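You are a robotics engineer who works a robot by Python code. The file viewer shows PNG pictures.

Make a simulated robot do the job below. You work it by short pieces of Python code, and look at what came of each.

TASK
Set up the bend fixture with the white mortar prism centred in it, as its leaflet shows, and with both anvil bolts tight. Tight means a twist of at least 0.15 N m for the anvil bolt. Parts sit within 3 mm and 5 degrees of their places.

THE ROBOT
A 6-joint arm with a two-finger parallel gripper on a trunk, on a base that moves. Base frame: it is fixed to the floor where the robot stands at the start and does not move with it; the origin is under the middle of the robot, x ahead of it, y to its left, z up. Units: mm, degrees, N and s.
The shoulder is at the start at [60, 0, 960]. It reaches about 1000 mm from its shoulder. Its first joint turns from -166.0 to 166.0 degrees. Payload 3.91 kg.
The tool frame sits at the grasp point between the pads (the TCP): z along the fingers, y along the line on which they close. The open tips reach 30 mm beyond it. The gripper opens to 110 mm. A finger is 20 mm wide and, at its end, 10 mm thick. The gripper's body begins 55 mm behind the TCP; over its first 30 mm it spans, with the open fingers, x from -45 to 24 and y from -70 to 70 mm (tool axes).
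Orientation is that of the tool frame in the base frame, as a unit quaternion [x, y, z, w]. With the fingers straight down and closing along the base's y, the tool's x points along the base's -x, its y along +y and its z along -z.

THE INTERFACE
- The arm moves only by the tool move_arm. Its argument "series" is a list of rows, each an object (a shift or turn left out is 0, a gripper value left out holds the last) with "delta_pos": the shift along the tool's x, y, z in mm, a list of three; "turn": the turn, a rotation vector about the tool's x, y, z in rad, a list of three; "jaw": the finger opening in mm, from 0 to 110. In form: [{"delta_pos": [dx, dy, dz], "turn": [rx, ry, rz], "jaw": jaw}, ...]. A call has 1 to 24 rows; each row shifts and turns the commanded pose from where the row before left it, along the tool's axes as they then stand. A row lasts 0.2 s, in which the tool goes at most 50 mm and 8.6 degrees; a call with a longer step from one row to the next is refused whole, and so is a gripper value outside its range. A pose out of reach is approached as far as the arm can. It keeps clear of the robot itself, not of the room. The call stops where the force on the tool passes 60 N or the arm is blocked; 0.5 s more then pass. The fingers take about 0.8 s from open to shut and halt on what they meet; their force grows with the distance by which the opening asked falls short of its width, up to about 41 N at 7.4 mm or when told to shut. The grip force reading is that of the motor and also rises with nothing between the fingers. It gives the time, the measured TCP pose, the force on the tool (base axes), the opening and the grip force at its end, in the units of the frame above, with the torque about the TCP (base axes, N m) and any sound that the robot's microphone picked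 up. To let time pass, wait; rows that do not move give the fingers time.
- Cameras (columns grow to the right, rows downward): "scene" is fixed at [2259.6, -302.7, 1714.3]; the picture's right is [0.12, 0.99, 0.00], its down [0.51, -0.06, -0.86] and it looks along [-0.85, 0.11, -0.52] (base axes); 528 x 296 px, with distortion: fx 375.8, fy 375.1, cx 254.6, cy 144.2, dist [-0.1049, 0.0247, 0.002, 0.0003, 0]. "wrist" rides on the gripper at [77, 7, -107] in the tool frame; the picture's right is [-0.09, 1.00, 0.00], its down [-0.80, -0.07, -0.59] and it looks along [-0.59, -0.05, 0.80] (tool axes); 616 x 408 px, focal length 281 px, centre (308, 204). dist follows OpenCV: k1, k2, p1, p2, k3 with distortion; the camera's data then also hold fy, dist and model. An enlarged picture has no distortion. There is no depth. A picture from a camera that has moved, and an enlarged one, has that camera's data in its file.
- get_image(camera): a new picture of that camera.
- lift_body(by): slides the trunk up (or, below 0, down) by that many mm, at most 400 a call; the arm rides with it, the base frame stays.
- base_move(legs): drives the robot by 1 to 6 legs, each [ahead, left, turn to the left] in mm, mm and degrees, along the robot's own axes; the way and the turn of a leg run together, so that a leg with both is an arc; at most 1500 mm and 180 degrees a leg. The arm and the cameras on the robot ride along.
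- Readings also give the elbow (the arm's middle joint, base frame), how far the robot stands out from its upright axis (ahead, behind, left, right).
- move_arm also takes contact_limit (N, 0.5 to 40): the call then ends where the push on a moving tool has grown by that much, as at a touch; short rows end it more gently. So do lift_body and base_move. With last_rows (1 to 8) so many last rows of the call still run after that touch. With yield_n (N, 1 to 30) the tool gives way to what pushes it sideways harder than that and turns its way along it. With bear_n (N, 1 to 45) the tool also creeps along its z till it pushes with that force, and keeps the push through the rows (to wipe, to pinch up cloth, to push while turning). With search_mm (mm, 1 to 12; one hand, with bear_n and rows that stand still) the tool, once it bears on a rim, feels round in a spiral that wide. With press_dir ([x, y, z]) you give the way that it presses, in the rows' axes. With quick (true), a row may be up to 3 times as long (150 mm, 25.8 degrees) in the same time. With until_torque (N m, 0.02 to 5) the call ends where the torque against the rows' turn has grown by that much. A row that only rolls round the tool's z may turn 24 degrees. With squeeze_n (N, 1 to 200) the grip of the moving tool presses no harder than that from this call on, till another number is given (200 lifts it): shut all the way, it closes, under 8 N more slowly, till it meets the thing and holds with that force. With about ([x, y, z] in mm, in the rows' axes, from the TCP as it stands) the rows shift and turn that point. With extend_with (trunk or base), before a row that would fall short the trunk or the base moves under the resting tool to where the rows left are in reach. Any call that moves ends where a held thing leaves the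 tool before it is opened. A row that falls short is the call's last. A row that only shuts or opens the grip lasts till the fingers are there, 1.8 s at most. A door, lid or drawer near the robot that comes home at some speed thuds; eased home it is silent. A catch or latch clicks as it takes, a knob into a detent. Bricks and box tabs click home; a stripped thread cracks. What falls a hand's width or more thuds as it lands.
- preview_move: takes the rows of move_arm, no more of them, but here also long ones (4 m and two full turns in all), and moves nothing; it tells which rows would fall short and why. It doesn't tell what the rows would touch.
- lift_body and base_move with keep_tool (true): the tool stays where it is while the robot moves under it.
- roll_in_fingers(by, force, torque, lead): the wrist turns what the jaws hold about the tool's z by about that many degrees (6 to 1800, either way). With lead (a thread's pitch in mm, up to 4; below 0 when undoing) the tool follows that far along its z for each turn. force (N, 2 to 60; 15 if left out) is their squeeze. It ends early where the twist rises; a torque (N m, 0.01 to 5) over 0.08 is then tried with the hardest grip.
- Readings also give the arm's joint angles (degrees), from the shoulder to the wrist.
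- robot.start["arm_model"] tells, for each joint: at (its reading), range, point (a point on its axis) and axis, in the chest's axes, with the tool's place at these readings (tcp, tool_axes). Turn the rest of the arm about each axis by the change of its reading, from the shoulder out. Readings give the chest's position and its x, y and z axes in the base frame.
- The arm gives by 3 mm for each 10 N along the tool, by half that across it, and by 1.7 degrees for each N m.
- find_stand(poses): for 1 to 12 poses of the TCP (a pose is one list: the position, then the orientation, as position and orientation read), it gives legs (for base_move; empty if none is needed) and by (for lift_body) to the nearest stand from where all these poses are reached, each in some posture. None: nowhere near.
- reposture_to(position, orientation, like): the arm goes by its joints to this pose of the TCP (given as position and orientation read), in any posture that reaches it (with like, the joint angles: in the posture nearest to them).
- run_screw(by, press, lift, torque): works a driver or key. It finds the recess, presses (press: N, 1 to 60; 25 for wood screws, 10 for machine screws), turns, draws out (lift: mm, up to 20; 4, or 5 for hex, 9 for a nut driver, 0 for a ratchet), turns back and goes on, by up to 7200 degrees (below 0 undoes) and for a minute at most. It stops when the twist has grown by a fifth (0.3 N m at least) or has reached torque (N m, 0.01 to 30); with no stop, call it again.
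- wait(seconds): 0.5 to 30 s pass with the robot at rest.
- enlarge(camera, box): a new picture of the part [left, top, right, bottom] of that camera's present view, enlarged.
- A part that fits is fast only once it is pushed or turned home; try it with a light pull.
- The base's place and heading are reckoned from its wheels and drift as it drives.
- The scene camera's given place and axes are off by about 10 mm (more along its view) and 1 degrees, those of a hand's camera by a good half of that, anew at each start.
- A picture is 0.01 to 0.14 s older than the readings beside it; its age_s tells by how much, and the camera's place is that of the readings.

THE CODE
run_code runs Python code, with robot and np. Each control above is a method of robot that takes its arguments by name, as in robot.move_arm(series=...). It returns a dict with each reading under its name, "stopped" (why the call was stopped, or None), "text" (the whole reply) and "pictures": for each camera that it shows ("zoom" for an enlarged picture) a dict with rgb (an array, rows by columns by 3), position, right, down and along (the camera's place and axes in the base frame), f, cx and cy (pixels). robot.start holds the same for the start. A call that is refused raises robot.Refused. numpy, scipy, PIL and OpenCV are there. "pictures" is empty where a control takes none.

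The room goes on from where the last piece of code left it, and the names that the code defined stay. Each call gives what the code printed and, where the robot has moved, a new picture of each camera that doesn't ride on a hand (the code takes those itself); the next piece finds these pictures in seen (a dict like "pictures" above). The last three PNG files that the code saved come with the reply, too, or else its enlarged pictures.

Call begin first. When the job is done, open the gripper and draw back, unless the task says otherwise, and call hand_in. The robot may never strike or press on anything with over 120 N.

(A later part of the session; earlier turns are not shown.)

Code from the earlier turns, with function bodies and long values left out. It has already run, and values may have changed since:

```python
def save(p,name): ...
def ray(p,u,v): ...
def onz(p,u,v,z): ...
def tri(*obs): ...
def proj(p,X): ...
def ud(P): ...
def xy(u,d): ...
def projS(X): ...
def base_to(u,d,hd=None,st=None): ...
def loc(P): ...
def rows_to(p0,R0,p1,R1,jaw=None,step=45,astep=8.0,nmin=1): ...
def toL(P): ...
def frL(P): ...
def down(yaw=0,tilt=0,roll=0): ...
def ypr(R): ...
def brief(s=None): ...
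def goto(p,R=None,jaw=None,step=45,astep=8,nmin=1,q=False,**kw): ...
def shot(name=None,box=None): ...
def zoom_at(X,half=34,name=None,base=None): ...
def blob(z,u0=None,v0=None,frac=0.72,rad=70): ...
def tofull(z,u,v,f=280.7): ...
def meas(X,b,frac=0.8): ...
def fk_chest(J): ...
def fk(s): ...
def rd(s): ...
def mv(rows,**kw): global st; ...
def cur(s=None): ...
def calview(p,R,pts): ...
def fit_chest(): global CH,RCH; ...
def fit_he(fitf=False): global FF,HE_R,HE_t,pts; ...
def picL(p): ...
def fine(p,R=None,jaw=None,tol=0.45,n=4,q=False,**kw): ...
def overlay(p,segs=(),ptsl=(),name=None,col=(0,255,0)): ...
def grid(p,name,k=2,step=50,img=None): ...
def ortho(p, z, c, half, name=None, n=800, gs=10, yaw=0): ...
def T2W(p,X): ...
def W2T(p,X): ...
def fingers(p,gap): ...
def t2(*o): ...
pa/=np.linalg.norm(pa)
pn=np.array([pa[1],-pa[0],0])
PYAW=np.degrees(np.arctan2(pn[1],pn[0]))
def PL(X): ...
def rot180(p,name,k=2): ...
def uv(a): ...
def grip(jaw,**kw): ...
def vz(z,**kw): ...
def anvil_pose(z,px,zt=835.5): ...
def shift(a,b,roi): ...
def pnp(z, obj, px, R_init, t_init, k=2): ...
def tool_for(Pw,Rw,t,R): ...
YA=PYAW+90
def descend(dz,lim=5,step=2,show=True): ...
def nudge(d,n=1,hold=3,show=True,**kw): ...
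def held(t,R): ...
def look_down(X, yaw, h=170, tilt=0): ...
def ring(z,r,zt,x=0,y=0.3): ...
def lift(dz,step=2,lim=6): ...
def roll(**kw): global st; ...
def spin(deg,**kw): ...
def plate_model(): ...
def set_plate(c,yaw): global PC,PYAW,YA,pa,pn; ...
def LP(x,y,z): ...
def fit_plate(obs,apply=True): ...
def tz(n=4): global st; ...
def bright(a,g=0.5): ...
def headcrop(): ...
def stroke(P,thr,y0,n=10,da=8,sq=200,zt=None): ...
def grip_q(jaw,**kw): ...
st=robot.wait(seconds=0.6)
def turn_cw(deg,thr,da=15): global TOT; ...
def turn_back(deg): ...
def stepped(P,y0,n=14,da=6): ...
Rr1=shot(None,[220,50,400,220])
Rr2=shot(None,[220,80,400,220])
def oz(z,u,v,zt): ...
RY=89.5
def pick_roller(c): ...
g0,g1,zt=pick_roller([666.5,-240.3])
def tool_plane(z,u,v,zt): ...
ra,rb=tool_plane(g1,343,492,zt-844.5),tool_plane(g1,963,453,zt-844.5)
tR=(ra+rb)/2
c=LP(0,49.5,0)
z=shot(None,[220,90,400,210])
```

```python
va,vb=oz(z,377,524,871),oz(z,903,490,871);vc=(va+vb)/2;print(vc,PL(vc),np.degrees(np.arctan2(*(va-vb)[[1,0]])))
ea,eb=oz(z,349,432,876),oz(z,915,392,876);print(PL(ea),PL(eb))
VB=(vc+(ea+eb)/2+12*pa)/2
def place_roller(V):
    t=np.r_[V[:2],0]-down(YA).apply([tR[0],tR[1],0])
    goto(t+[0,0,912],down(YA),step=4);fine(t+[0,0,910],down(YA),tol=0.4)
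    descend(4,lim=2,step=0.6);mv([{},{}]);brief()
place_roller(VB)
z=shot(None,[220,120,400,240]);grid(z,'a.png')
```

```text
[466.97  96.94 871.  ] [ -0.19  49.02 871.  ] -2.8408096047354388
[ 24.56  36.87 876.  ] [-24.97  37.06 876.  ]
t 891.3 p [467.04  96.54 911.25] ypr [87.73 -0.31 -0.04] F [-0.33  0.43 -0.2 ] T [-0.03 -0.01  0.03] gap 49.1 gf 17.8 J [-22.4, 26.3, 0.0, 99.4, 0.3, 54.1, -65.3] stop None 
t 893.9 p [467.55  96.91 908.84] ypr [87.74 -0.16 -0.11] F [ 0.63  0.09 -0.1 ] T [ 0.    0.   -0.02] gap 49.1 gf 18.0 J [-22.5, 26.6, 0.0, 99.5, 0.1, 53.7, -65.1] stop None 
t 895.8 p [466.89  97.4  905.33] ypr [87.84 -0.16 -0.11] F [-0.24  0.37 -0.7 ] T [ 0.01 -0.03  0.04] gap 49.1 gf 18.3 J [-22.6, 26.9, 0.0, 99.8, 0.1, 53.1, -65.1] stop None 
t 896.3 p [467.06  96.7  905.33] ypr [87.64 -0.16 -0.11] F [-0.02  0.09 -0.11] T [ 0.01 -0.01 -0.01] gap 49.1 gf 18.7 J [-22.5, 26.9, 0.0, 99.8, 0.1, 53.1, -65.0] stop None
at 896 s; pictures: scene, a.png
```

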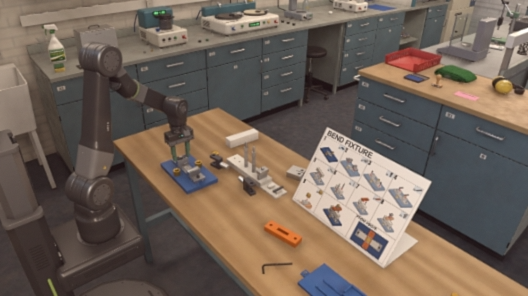

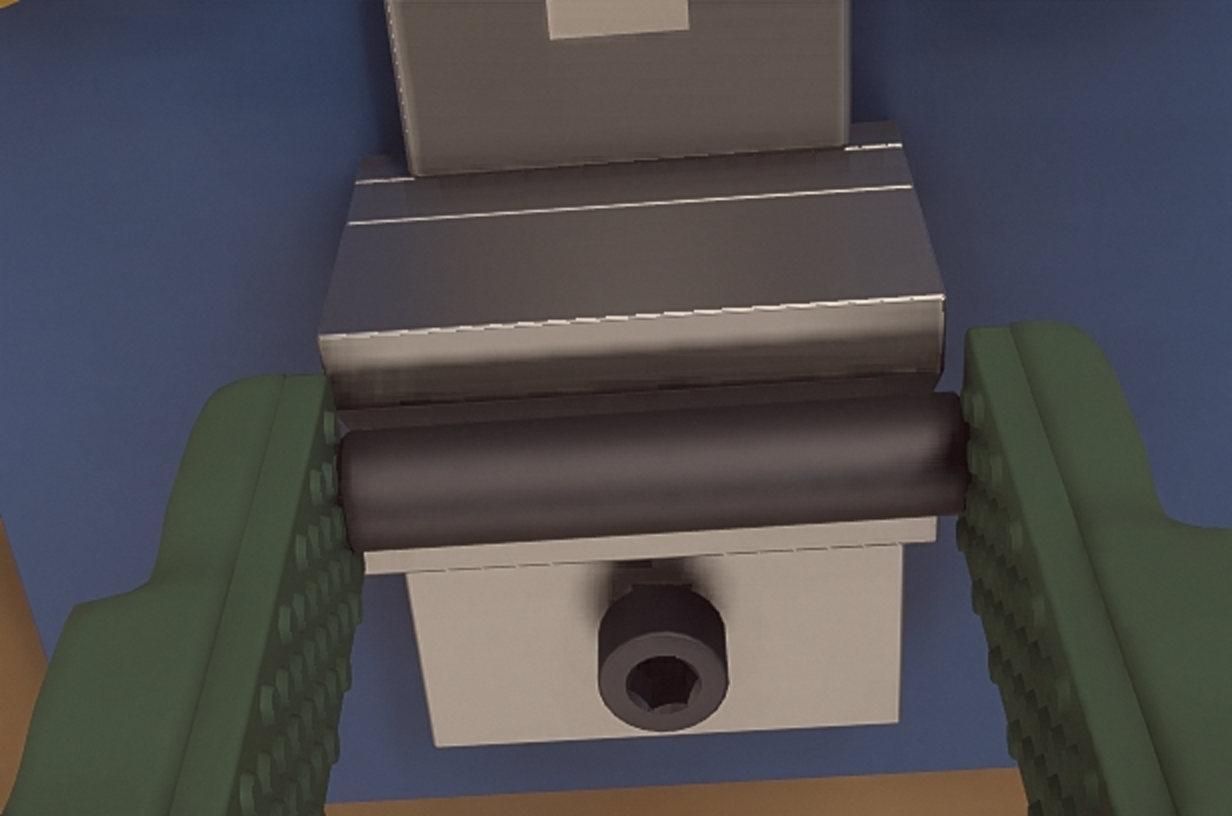

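```python
cs=[W2T(z,oz(z,u,v,876)) for u,v in((319,338),(945,296),(365,574),(936,541))];print(np.mean(cs,0),cs)
descend(3,lim=2,step=0.5);mv([{},{}]);brief()
grip(55);grip(64)
z=shot(None,[220,120,400,240]);grid(z,'a.png')
lift(25,5,5)
z=shot(None,[220,90,400,210]);grid(z,'b.png')
```

```text
[ 0.49 -0.7  29.33] [array([ 12.36, -25.37,  29.35]), array([12.16, 24.09, 29.25]), array([-11.1 , -25.4 ,  29.41]), array([-11.47,  23.88,  29.32])]
STOPPED: stopped in row 4: the force on the tool changed by as much as was asked; the commanded pose now lies on the row's line, as far along as the tool got
t 897.6 p [466.89  97.4  905.33] ypr [87.74 -0.16 -0.11] F [ 0.62 -0.71 -0.9 ] T [-0.03  0.02  0.02] gap 49.1 gf 17.7 J [-22.6, 26.9, 0.0, 99.8, 0.1, 53.1, -65.0] stop stopped in row 4: the force on the tool changed by as much as was asked; the commanded pose now lies on the row's line, as far along as the tool got 
t 898.1 p [466.89  97.4  905.33] ypr [87.74 -0.16 -0.11] F [ 0.41  0.14 -0.65] T [-0.01  0.02 -0.02] gap 49.1 gf 18.2 J [-22.6, 26.9, 0.0, 99.8, 0.1, 53.1, -65.0] stop None 
t 899.3 p [466.89  97.4  905.33] ypr [87.74 -0.16 -0.11] F [-0.27 -0.05  0.14] T [ 0.02 -0.   -0.02] gap 55.4 gf 0.1 J [-22.6, 26.9, 0.0, 99.8, 0.1, 53.1, -65.0] stop None 
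t 900.5 p [466.63  98.07 904.62] ypr [87.74 -0.12 -0.02] F [-0.   -0.21  0.14] T [ 0.01 -0.01  0.02] gap 64.1 gf 0.0 J [-22.7, 27.0, 0.0, 99.8, 0.1, 53.1, -64.9] stop None 
t 901.9 p [467.49  96.88 930.41] ypr [87.75 -0.16 -0.11] F [ 0.75  0.49 -0.9 ] T [-0.   -0.04  0.01] gap 64.1 gf 0.1 J [-22.5, 24.5, 0.0, 98.1, 0.1, 57.2, -65.1] stop None
at 902 s; pictures: scene, a.png, b.png
```

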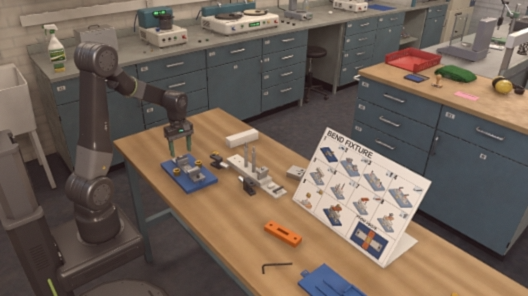

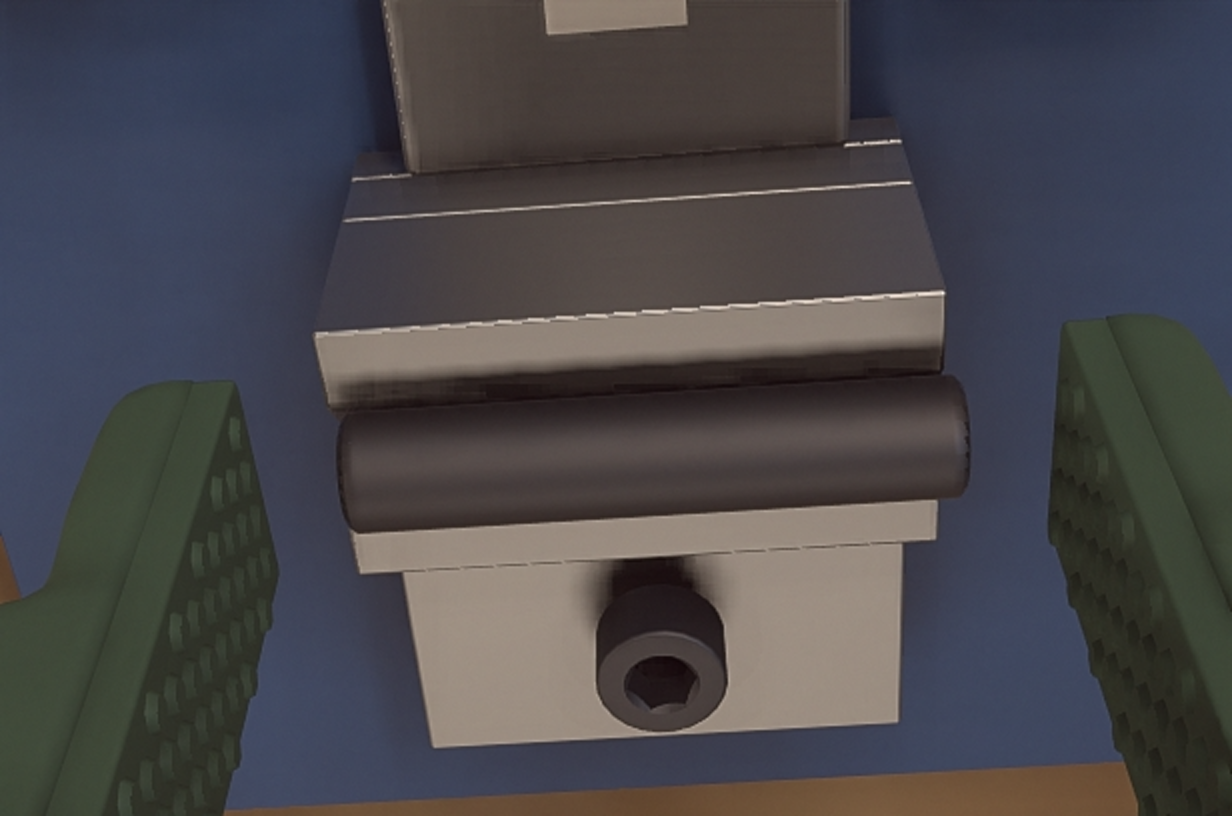

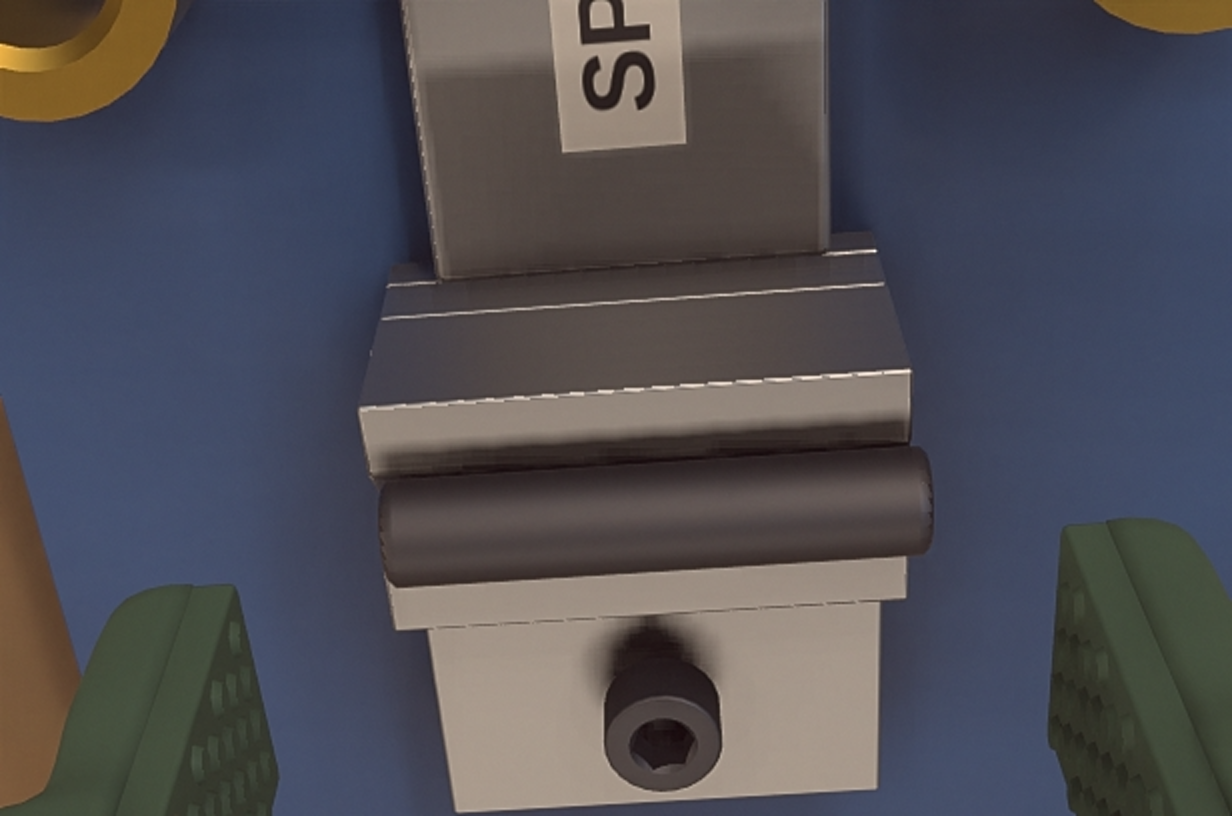

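```python
def square_roller(V):
    goto([V[0],V[1],901],down(YA),step=5,contact_limit=3);fine([V[0],V[1],899],down(YA),tol=0.5,n=3)
    grip(0,squeeze_n=10);grip(56);grip(64);lift(28,5,5)
square_roller(VB+0.5*pn)
z=shot(None,[220,90,400,210]);grid(z,'a.png')
vz(1030);goto([560,-220,1035],down(RY),jaw=64);goto([666.3,-280.6,1030],down(RY))
goto([666.3,-280.6,900],down(RY),step=15,contact_limit=4);fine([666.3,-280.6,895],down(RY))
z=shot(None,[220,80,400,220]);grid(z,'b.png',img=overlay(z,[],[[691.3,-280.8,844.5],[641.3,-280.4,844.5]]))
```

```text
t 903.5 p [465.88  96.21 901.85] ypr [87.24 -0.07  0.07] F [ 0.15  0.84 -0.2 ] T [ 0.03  0.02 -0.02] gap 64.1 gf 0.1 J [-22.5, 27.2, 0.0, 100.1, 0.1, 52.7, -64.6] stop None 
t 905.2 p [468.55  96.24 898.98] ypr [87.8   0.04  0.13] F [ 0.46  0.19 -0.5 ] T [-0.03 -0.01 -0.01] gap 64.1 gf 0.1 J [-22.4, 27.8, 0.0, 99.8, 0.0, 52.5, -65.2] stop None 
t 907.4 p [468.11  96.67 898.09] ypr [87.68 -0.06  0.29] F [-0.97 -0.07 -0.13] T [-0.   -0.04 -0.07] gap 50.1 gf 11.5 J [-22.4, 27.9, 0.0, 99.8, 0.2, 52.5, -65.2] stop None 
t 908.6 p [468.95  97.02 898.98] ypr [87.68 -0.06  0.29] F [-1.04 -0.34 -0.52] T [-0.02 -0.03 -0.03] gap 56.0 gf 0.0 J [-22.4, 27.9, 0.0, 99.6, 0.2, 52.7, -65.2] stop None 
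t 909.8 p [468.27  95.96 897.82] ypr [87.58  0.02  0.47] F [-0.17 -0.12 -0.19] T [-0.01 -0.   -0.02] gap 63.9 gf 0.0 J [-22.3, 28.0, 0.0, 99.7, 0.2, 52.7, -65.2] stop None 
t 911.4 p [467.9   96.61 926.5 ] ypr [87.69 -0.03  0.38] F [0.19 0.12 1.1 ] T [-0.01  0.01  0.03] gap 63.9 gf 0.0 J [-22.4, 25.1, 0.0, 98.0, 0.2, 57.2, -65.2] stop None 
t 912.5 p [ 466.     97.04 1028.81] ypr [87.57 -0.    0.26] F [-0.78 -0.93  0.7 ] T [-0.04  0.01  0.  ] gap 63.9 gf 0.1 J [-22.6, 17.1, 0.0, 89.6, 0.1, 73.5, -64.8] stop None 
t 915.2 p [ 560.53 -219.52 1035.22] ypr [89.17 -0.2  -0.01] F [-1.18 -0.82  0.2 ] T [0.01 0.01 0.03] gap 63.9 gf 0.0 J [17.1, 32.8, 0.0, 66.5, 0.2, 80.7, -106.1] stop None 
t 916.4 p [ 667.69 -278.92 1029.22] ypr [89.7  -0.01 -0.28] F [ 0.45 -0.03  0.8 ] T [ 0.02 -0.01 -0.02] gap 63.9 gf 0.0 J [19.3, 50.2, 0.0, 38.0, 0.1, 91.5, -108.8] stop None 
t 922.0 p [ 663.41 -282.55  900.77] ypr [89.68  0.33 -0.05] F [ 0.72  0.04 -0.8 ] T [-0.01 -0.01  0.  ] gap 63.9 gf 0.1 J [19.6, 54.9, 0.0, 50.2, -0.3, 74.7, -109.0] stop None 
t 923.7 p [ 666.11 -280.45  895.07] ypr [89.65 -0.16 -0.12] F [ 0.24  0.21 -0.2 ] T [-0.02  0.   -0.01] gap 63.9 gf 0.0 J [19.5, 55.5, 0.0, 49.9, 0.2, 74.5, -109.0] stop None
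at 924 s; pictures: scene, a.png, b.png
```

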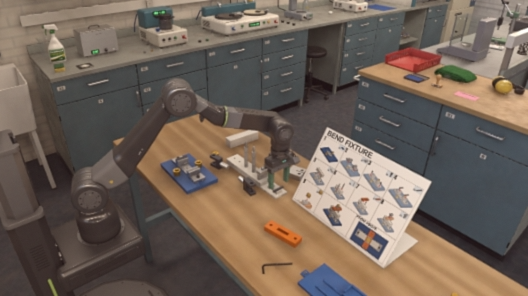

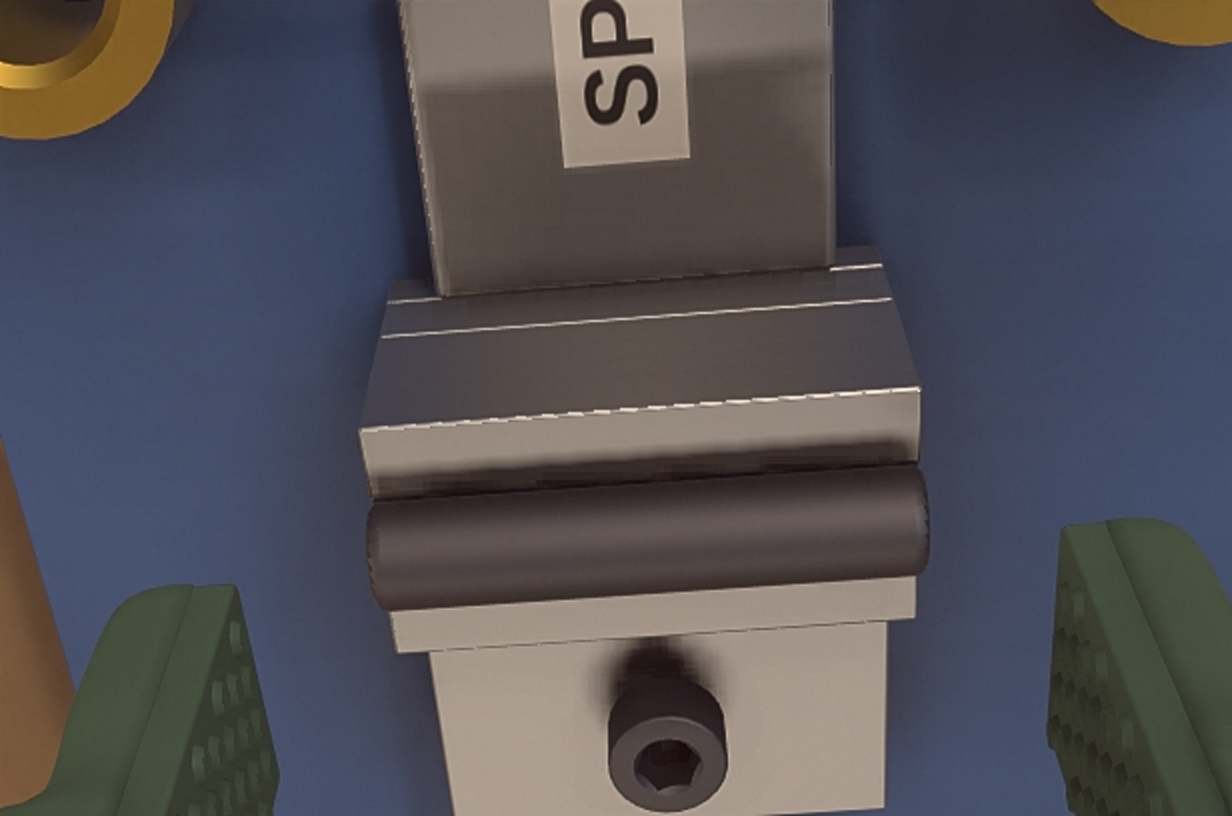

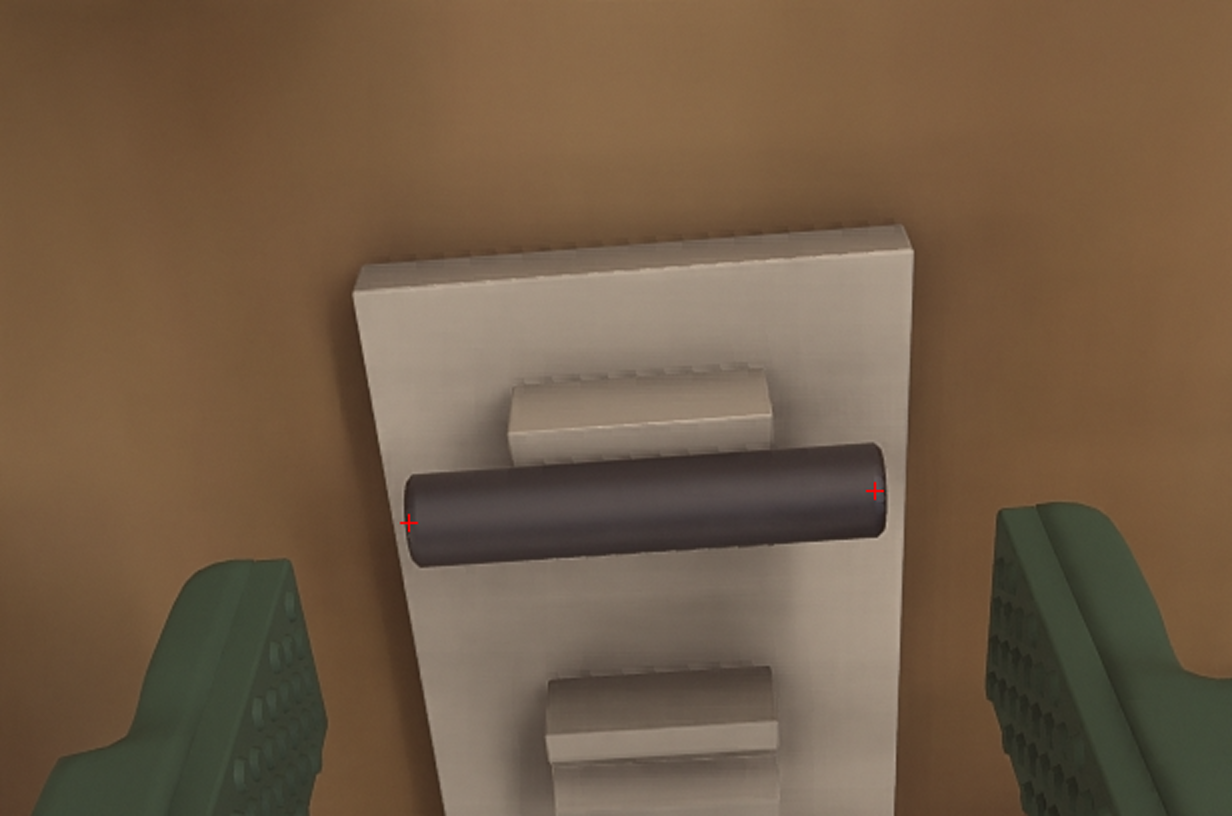

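```python
g0,g1,zt=pick_roller([666.2,-280.7]);grid(g1,'a.png')
if st['finger_gap']>45:
    vz(1000,step=15);goto([560,-220,1000],down(YA),step=20)
    c=LP(0,-50.5,0);goto([c[0],c[1],960],down(YA),step=25);goto([c[0],c[1],928],down(YA),step=10);fine([c[0],c[1],925],down(YA))
    z=shot(None,[220,90,400,210]);grid(z,'b.png',img=overlay(z,plate_model()))
```

```text
t 925.2 p [ 666.12 -281.68  873.17] ypr [89.64 -0.16 -0.12] F [ 0.86 -0.51 -0.2 ] T [-0.05  0.02  0.  ] gap 63.9 gf 0.0 J [19.6, 56.9, 0.0, 50.9, 0.2, 72.1, -109.1] stop None 
t 927.5 p [ 666.25 -279.79  870.07] ypr [89.18 -0.47  0.2 ] F [-0.48 -0.42 -0.9 ] T [0.01 0.03 0.04] gap 63.9 gf 0.0 J [19.5, 57.2, 0.0, 50.8, 0.4, 72.3, -108.6] stop None 
t 929.1 p [ 666.1  -280.96  870.07] ypr [89.18 -0.43  0.11] F [ 0.34 -0.09 -0.12] T [0.01 0.01 0.01] gap 49.4 gf 17.7 J [19.6, 57.2, 0.0, 50.8, 0.4, 72.2, -108.7] stop None 
t 931.4 p [ 666.22 -280.99  875.82] ypr [89.18 -0.47  0.2 ] F [ 0.35 -0.2   0.3 ] T [-0.01  0.02 -0.01] gap 49.4 gf 17.6 J [19.6, 56.9, 0.0, 50.4, 0.4, 73.0, -108.7] stop None 
t 933.4 p [ 665.39 -280.68  898.93] ypr [89.2  -0.47  0.2 ] F [-0.24 -0.21 -0.3 ] T [0.01 0.01 0.01] gap 49.4 gf 17.9 J [19.6, 55.4, 0.0, 49.4, 0.4, 75.5, -108.7] stop None 
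(59, -3, 0.34)
t 935.3 p [ 664.78 -280.42 1001.88] ypr [89.18 -0.45  0.1 ] F [-0.12  0.19 -0.9 ] T [-0.02 -0.03  0.01] gap 49.4 gf 18.8 J [19.6, 50.8, 0.0, 41.2, 0.4, 88.2, -108.6] stop None 
t 937.2 p [ 560.42 -221.31  999.27] ypr [87.68  0.32 -0.08] F [0.5  0.06 0.4 ] T [-0.04 -0.06 -0.01] gap 49.4 gf 18.4 J [17.1, 34.4, 0.0, 70.1, -0.3, 75.3, -104.5] stop None 
t 940.2 p [464.32  -2.98 960.6 ] ypr [87.65  0.14  0.32] F [0.91 0.16 0.  ] T [-0.    0.01  0.02] gap 49.4 gf 18.1 J [-9.0, 20.3, 0.0, 98.0, -0.1, 62.0, -78.4] stop None 
t 941.5 p [463.39  -2.6  926.91] ypr [87.63 -0.23  0.19] F [ 0.81 -0.01 -1.  ] T [-0.05 -0.01  0.  ] gap 49.4 gf 17.8 J [-8.9, 23.2, 0.0, 100.7, 0.3, 56.2, -78.7] stop None 
t 943.7 p [463.93  -3.01 925.18] ypr [87.66  0.04 -0.17] F [ 0.37  0.24 -0.4 ] T [ 0.03  0.01 -0.01] gap 49.4 gf 18.0 J [-9.0, 23.3, 0.0, 101.0, -0.1, 55.5, -78.4] stop None
at 944 s; pictures: scene, a.png, b.png
```

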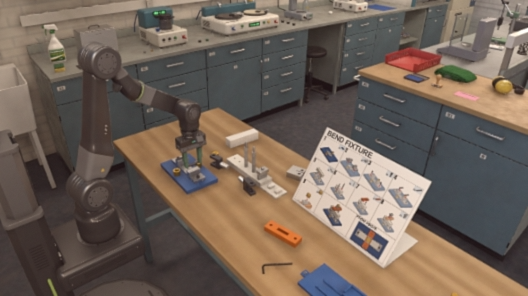

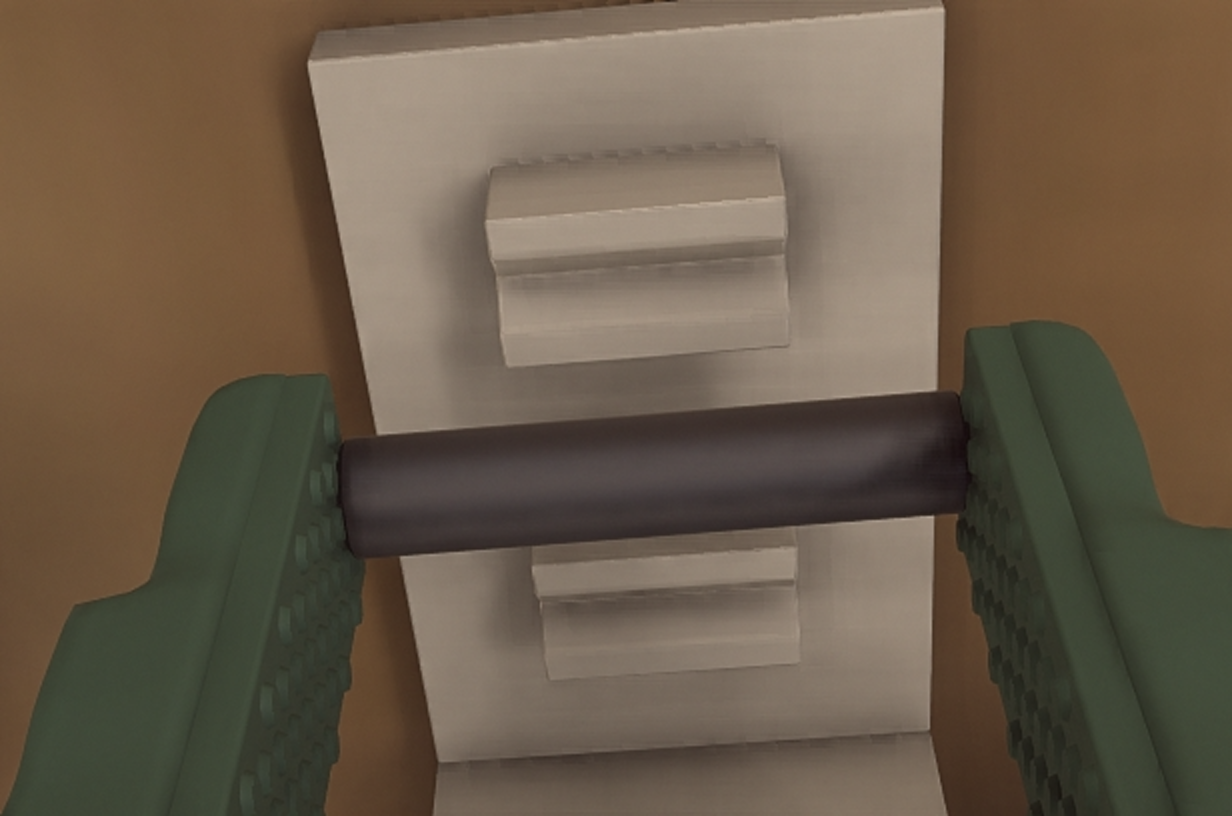

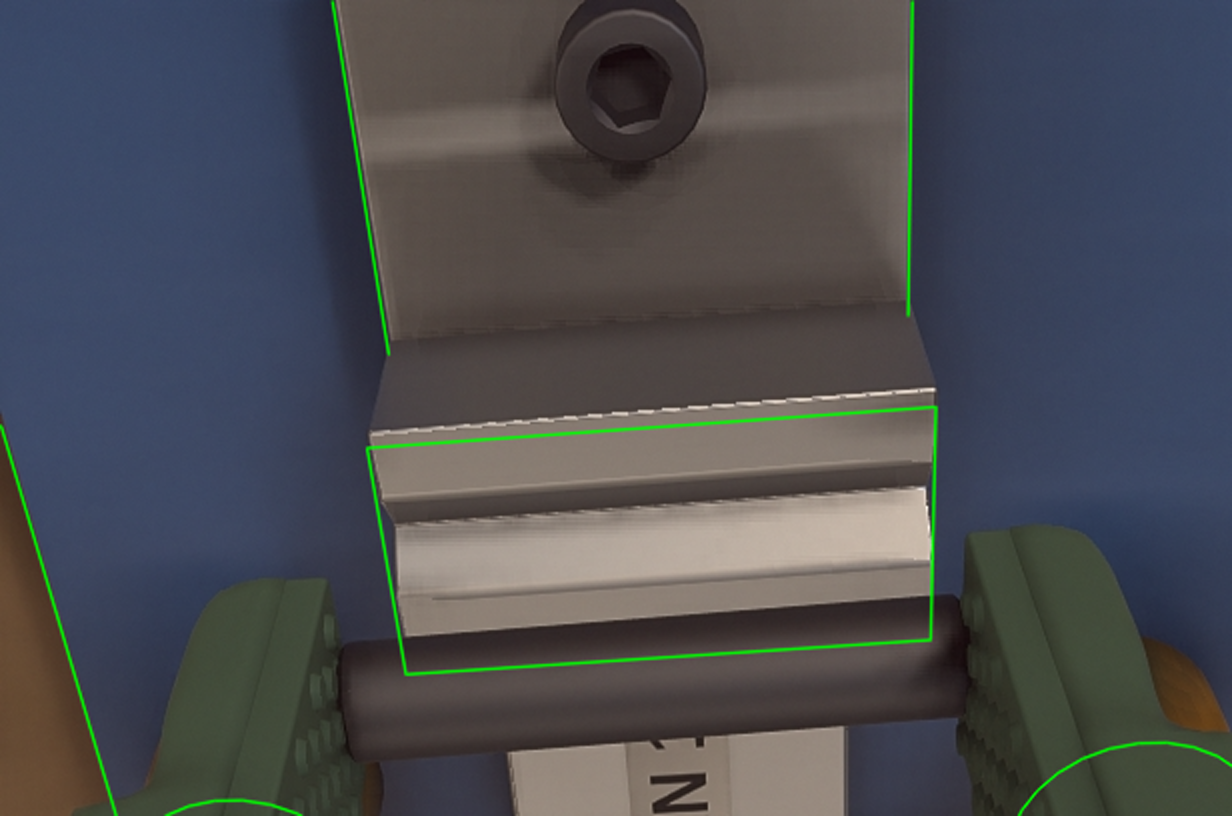

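```python
ra,rb=tool_plane(g1,343,499,zt-844.5),tool_plane(g1,963,451,zt-844.5);print(ra,rb);tR=(ra+rb)/2
va,vb=oz(z,397,524,871),oz(z,924,487,871);vc=(va+vb)/2;print(vc,PL(vc),np.degrees(np.arctan2(*(va-vb)[[1,0]])))
ea,eb=oz(z,370,433,876),oz(z,935,389,876);print(PL(ea),PL(eb))
VA=(vc+(ea+eb)/2+12*pa)/2
place_roller(VA)
z=shot(None,[220,120,400,240]);grid(z,'a.png')
```

```text
[ -0.6  -25.15  25.57] [ 0.01 25.29 25.57]
[462.74  -3.   871.  ] [ -0.26 -51.01 871.  ] -2.366754359611643
[ 24.48 -62.88 876.  ] [-24.92 -63.16 876.  ]
t 945.0 p [461.71  -3.36 910.98] ypr [87.66  0.04 -0.17] F [-0.2  -0.35 -1.5 ] T [-0.01  0.03 -0.01] gap 49.4 gf 17.7 J [-9.0, 24.5, 0.0, 102.3, -0.1, 53.0, -78.4] stop None 
t 945.4 p [462.68  -3.2  910.06] ypr [87.66  0.04 -0.17] F [ 0.46  0.19 -0.2 ] T [-0.02  0.    0.01] gap 49.4 gf 17.9 J [-9.0, 24.7, 0.0, 102.2, -0.1, 52.9, -78.4] stop None 
t 947.2 p [463.2   -3.81 906.18] ypr [87.66  0.05 -0.07] F [-0.67  0.04  0.1 ] T [-0.02  0.   -0.03] gap 49.4 gf 17.9 J [-8.9, 25.2, 0.0, 102.3, -0.1, 52.4, -78.5] stop None 
t 947.7 p [463.3   -3.8  906.87] ypr [87.66  0.03 -0.17] F [ 0.07  0.38 -0.64] T [0.03 0.01 0.02] gap 49.4 gf 17.8 J [-8.9, 25.1, 0.0, 102.3, -0.1, 52.4, -78.5] stop None
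at 948 s; pictures: scene, a.png
```

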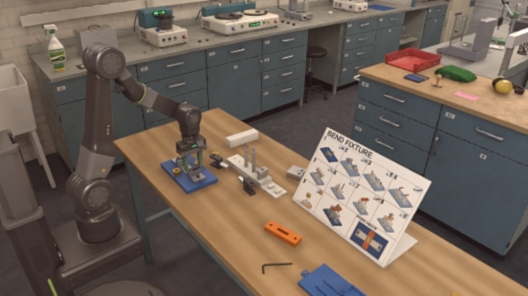

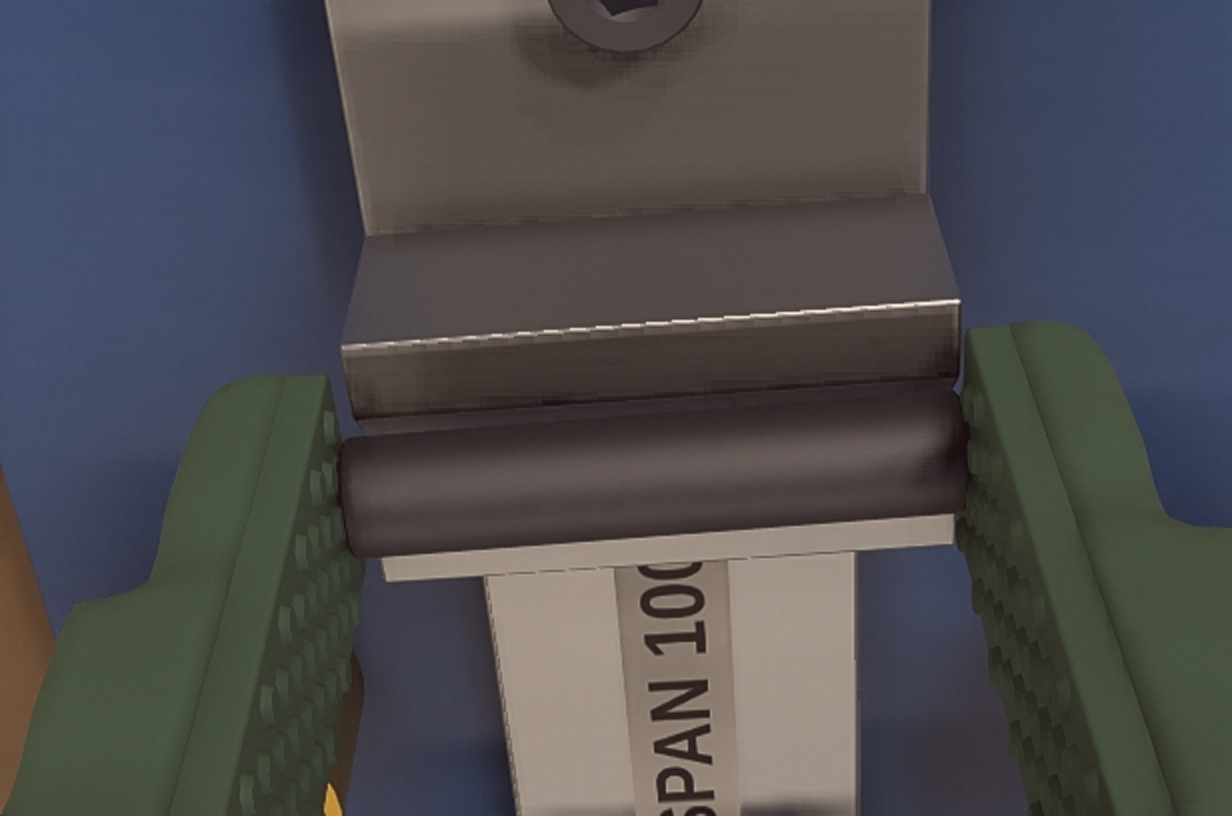

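```python
cs=[W2T(z,oz(z,u,v,876)) for u,v in((341,347),(960,299),(386,582),(953,542))];print(np.mean(cs,0))
descend(3,lim=2,step=0.5);mv([{},{}]);brief()
grip(55);grip(64)
square_roller(VA)
z=shot(None,[220,90,400,210]);grid(z,'a.png')
goto([450,45,965],down(PYAW),jaw=80);mv([{},{}]);F1=shot(None,[120,20,510,280]);grid(F1,'b.png',img=overlay(F1,plate_model()))
```

```text
[-1.13  0.74 30.87]
STOPPED: stopped in row 5: the force on the tool changed by as much as was asked; the commanded pose now lies on the row's line, as far along as the tool got
t 949.3 p [464.17  -2.96 905.25] ypr [87.76  0.05 -0.07] F [-0.38  0.34  1.8 ] T [-0.01  0.05  0.01] gap 49.4 gf 18.3 J [-9.0, 25.4, 0.0, 102.2, -0.1, 52.3, -78.5] stop stopped in row 5: the force on the tool changed by as much as was asked; the commanded pose now lies on the row's line, as far along as the tool got 
t 949.8 p [464.17  -2.96 905.25] ypr [87.66  0.05 -0.07] F [-0.52 -0.71  1.79] T [-0.01  0.03  0.03] gap 49.4 gf 17.7 J [-9.0, 25.4, 0.0, 102.2, -0.1, 52.3, -78.4] stop None 
t 951.5 p [463.35  -2.8  904.92] ypr [87.7   0.06  0.33] F [ 0.01 -0.06  0.35] T [ 0.03 -0.03  0.01] gap 55.2 gf 0.1 J [-9.0, 25.5, 0.0, 102.1, 0.0, 52.7, -78.5] stop None 
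t 952.5 p [463.7   -3.44 904.92] ypr [87.7   0.04  0.24] F [-0.05 -0.12  0.14] T [ 0.03  0.02 -0.01] gap 64.3 gf 0.0 J [-8.9, 25.5, 0.0, 102.1, 0.0, 52.6, -78.6] stop None 
t 953.1 p [463.83  -2.03 901.28] ypr [87.7   0.04  0.24] F [ 0.57 -0.22  0.6 ] T [ 0.    0.02 -0.01] gap 64.3 gf 0.1 J [-9.1, 25.9, 0.0, 102.3, 0.0, 52.0, -78.4] stop None 
t 954.6 p [461.71  -3.07 898.47] ypr [87.6  -0.06 -0.25] F [ 0.45 -0.03  0.2 ] T [ 0.    0.02 -0.01] gap 64.3 gf 0.1 J [-9.0, 25.8, 0.0, 103.1, 0.0, 50.8, -78.4] stop None 
t 956.6 p [462.64  -3.2  898.75] ypr [87.66  0.03 -0.17] F [ 1.   -0.18  0.54] T [-0.07 -0.11  0.01] gap 49.9 gf 11.7 J [-9.0, 25.9, 0.0, 102.9, -0.1, 51.0, -78.4] stop None 
t 957.9 p [461.72  -3.35 897.63] ypr [87.66  0.07  0.02] F [ 1.05 -0.08  0.54] T [0.01 0.   0.04] gap 56.3 gf 0.0 J [-9.0, 26.0, 0.0, 103.0, -0.1, 51.0, -78.4] stop None 
t 959.0 p [462.29  -1.87 898.75] ypr [87.76  0.05 -0.07] F [ 0.06  0.09 -0.09] T [ 0.02 -0.03  0.  ] gap 64.0 gf 0.1 J [-9.2, 25.9, 0.0, 102.9, -0.1, 51.1, -78.3] stop None 
t 960.6 p [461.86  -2.66 926.3 ] ypr [87.76  0.06 -0.08] F [-0.32 -0.16  0.6 ] T [-0.01 -0.01 -0.03] gap 64.0 gf 0.0 J [-9.1, 23.0, 0.0, 101.2, -0.1, 55.7, -78.4] stop None 
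t 963.4 p [451.54  44.85 966.5 ] ypr [-2.35  0.07  0.09] F [0.61 0.45 0.1 ] T [ 0.02 -0.   -0.01] gap 80.2 gf 0.0 J [-16.2, 18.5, 0.0, 99.2, 0.1, 62.3, 18.7] stop None
at 964 s; pictures: scene, a.png, b.png
```

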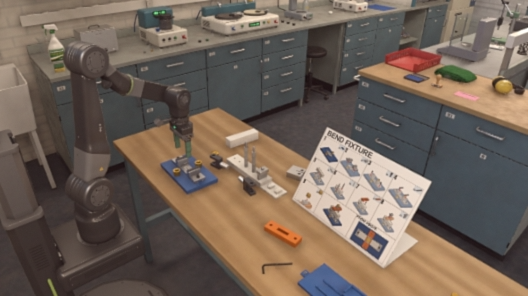

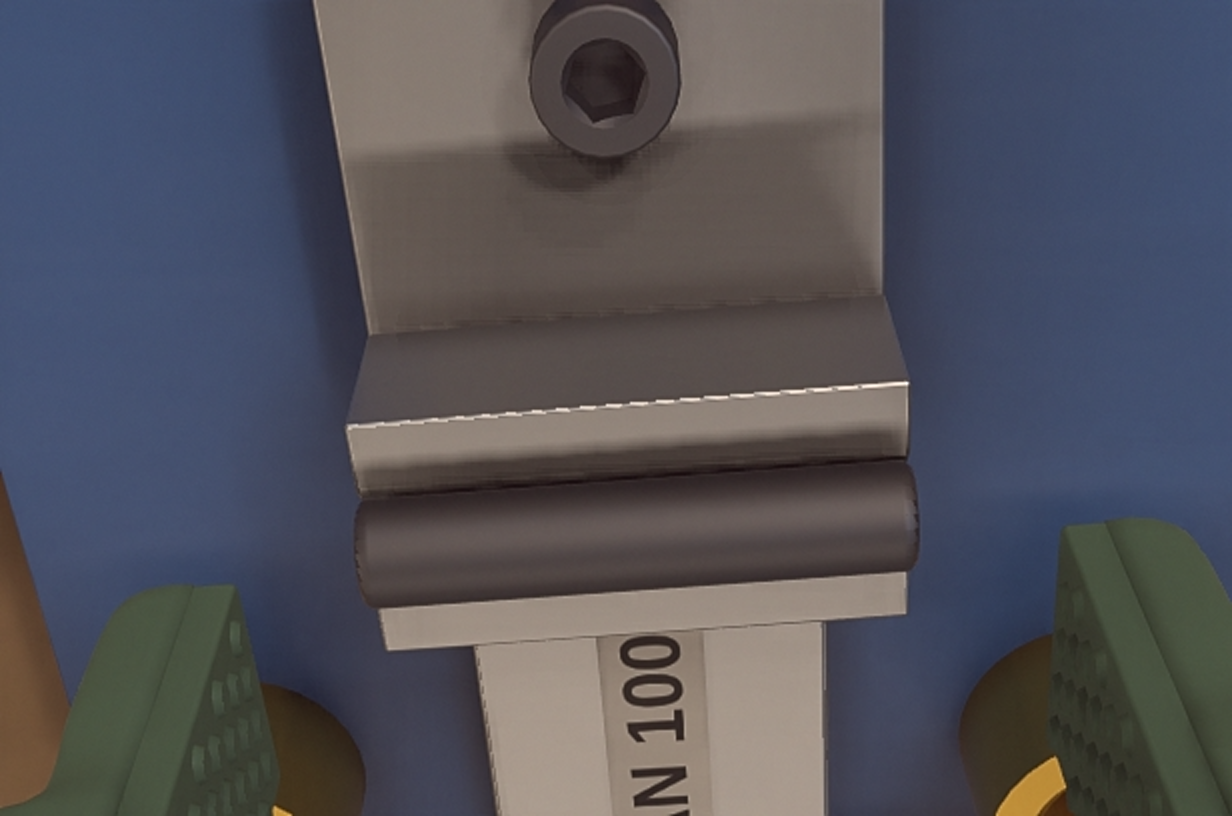

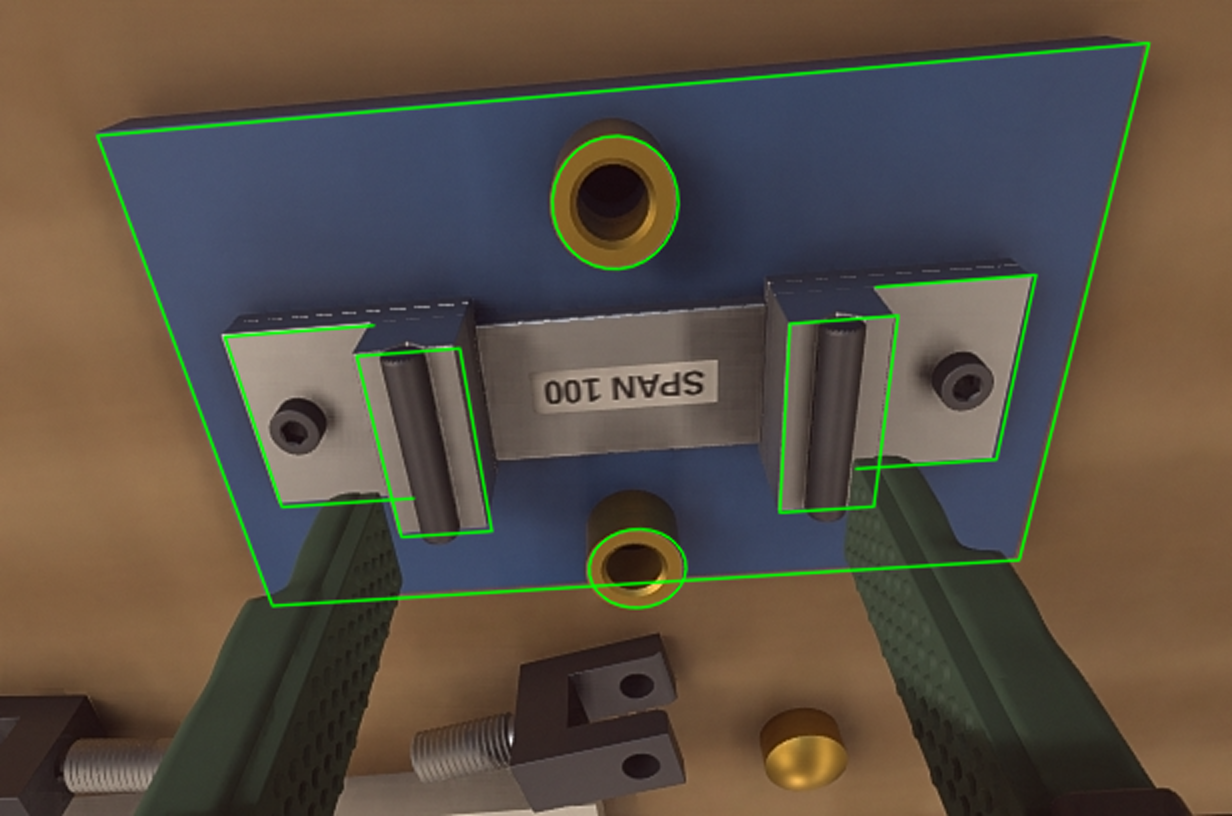

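```python
goto([600,125,1030],down(-4.6),jaw=80);goto([770,125,1000],down(-4.6,0));fine([770,125,995],down(-4.6))
Pr1=shot(None,[160,40,460,290]);grid(Pr1,'a.png')
goto([780,125,995],down(60,0));mv([{},{}]);brief()
Pr2=shot(None,[130,40,490,280]);grid(Pr2,'b.png')
```

```text
t 965.4 p [ 597.04  124.52 1031.16] ypr [-4.73 -0.4  -0.23] F [ 0.04  0.67 -0.8 ] T [ 0.01 -0.01  0.02] gap 80.2 gf 0.0 J [-20.1, 33.5, 0.0, 66.2, -0.4, 80.0, 25.1] stop None 
t 967.2 p [ 768.04  125.98 1000.63] ypr [-4.7   0.04 -0.  ] F [-0.51 -0.28  0.7 ] T [ 0.01 -0.01 -0.04] gap 80.2 gf 0.1 J [-15.3, 60.3, 0.0, 23.4, 0.0, 96.3, 20.2] stop None 
t 968.9 p [770.22 125.3  995.02] ypr [-4.7  -0.06  0.03] F [ 0.25 -0.96  0.3 ] T [ 0.02 -0.02 -0.02] gap 80.2 gf 0.0 J [-15.2, 60.7, 0.0, 23.5, 0.0, 95.7, 20.1] stop None 
t 971.2 p [779.94 124.09 994.68] ypr [60.1   0.02  0.03] F [ 0.11 -0.41 -0.2 ] T [-0.01 -0.03  0.02] gap 80.2 gf 0.0 J [-14.9, 62.9, 0.0, 19.2, 0.0, 97.9, -45.0] stop None 
t 972.0 p [780.67 124.65 995.22] ypr [60.01 -0.05  0.1 ] F [0.33 0.04 0.07] T [-0.01 -0.    0.  ] gap 80.2 gf 0.0 J [-14.9, 63.1, 0.0, 18.7, 0.1, 98.2, -44.9] stop None
at 972 s; pictures: scene, a.png, b.png
```

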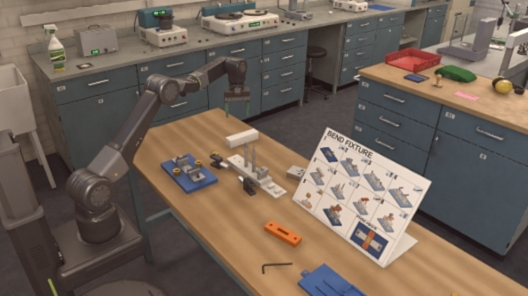

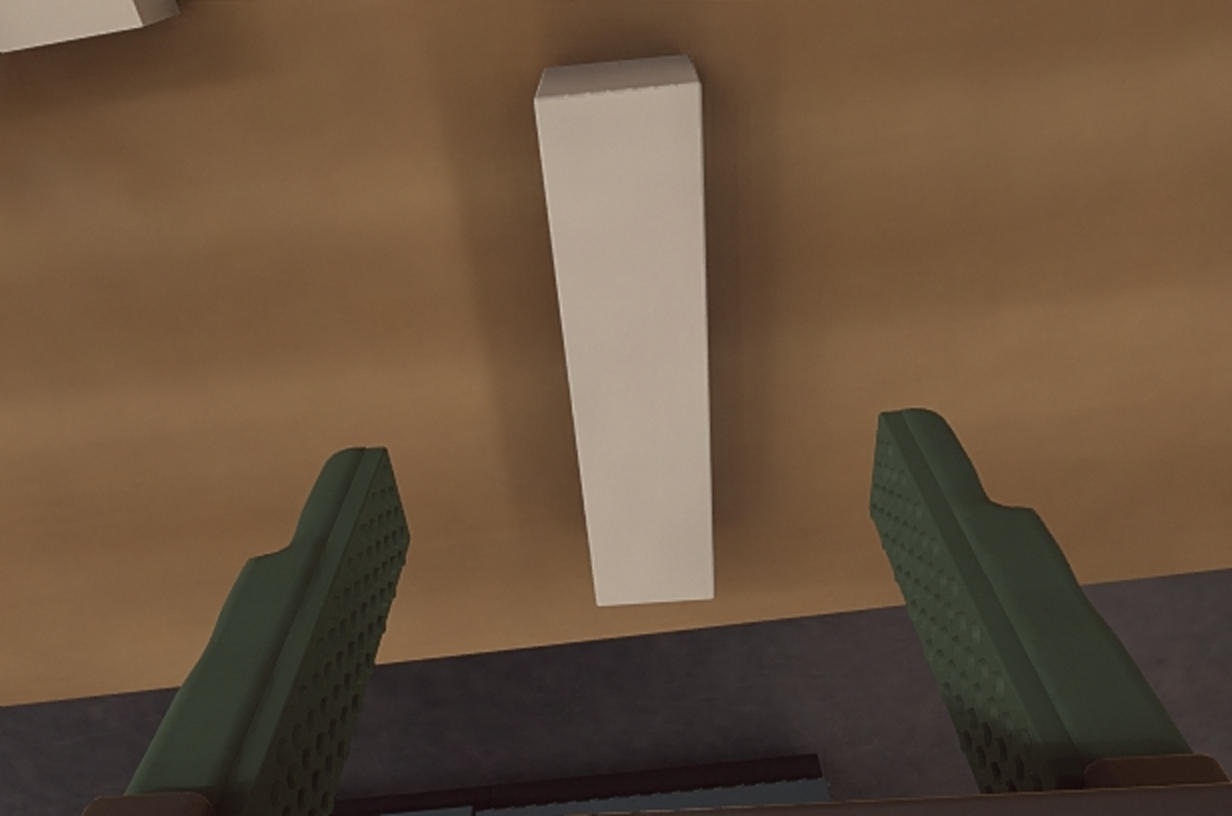

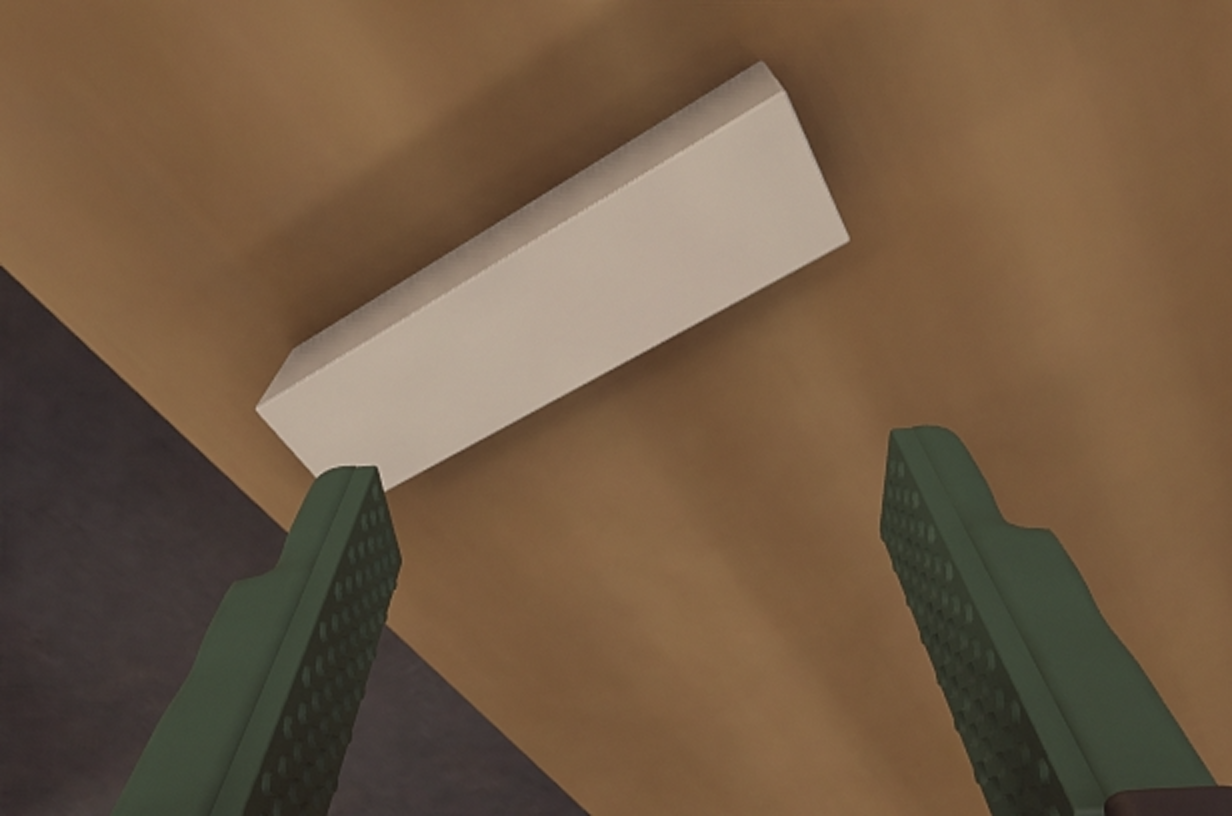

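```python
c1,e=t2((Pr1,534,99),(Pr2,785,91));print(c1,e)
c2,e=t2((Pr1,701,82),(Pr2,850,239));print(c2,e)
c3,e=t2((Pr1,597,606),(Pr2,256,408));print(c3,e)
cb,e=t2((Pr1,543,69),(Pr2,763,61));print(cb,e)
cs=[oz(Pr1,u,v,863.5) for u,v in((534,99),(701,82),(597,606),(714,598))];print(cs)
pc=np.mean(cs,0);d=cs[2]+cs[3]-cs[0]-cs[1];py=np.degrees(np.arctan2(d[1],d[0]));print(pc,py,np.linalg.norm(d)/2,np.linalg.norm(cs[0]-cs[1]),np.linalg.norm(c1-c3))
goto([775,125,970],down(py))
p0,Rc=cur();r=robot.preview_move(series=rows_to(p0,Rc,[pc[0],pc[1],915],down(py))+[{'delta_pos':[0,0,45]}]);print(r['text'])
```

```text
[727.35 110.18 863.59] [0.03, 0.03]
[730.31 149.42 861.93] [0.23, 0.23]
[884.83  97.67 863.89] [0.06, 0.06]
[727.34 110.01 825.62] [0.05, 0.05]
[array([727.4 , 110.19, 863.5 ]), array([730.21, 149.45, 863.5 ]), array([885.24,  97.63, 863.5 ]), array([888.11, 137.03, 863.5 ])]
[807.74 123.58 863.5 ] -4.522195559580236 158.36691160300066 39.36424194802689 157.9783046057673
t 974.3 p [774.13 124.53 969.66] ypr [-4.89  0.11  0.19] F [ 0.42 -0.48  0.5 ] T [ 0.02  0.05 -0.02] gap 80.2 gf 0.0 J [-15.0, 61.9, 0.0, 25.1, 0.2, 93.0, 20.1] stop None 
every row is in reach
at 974 s; pictures: scene
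```

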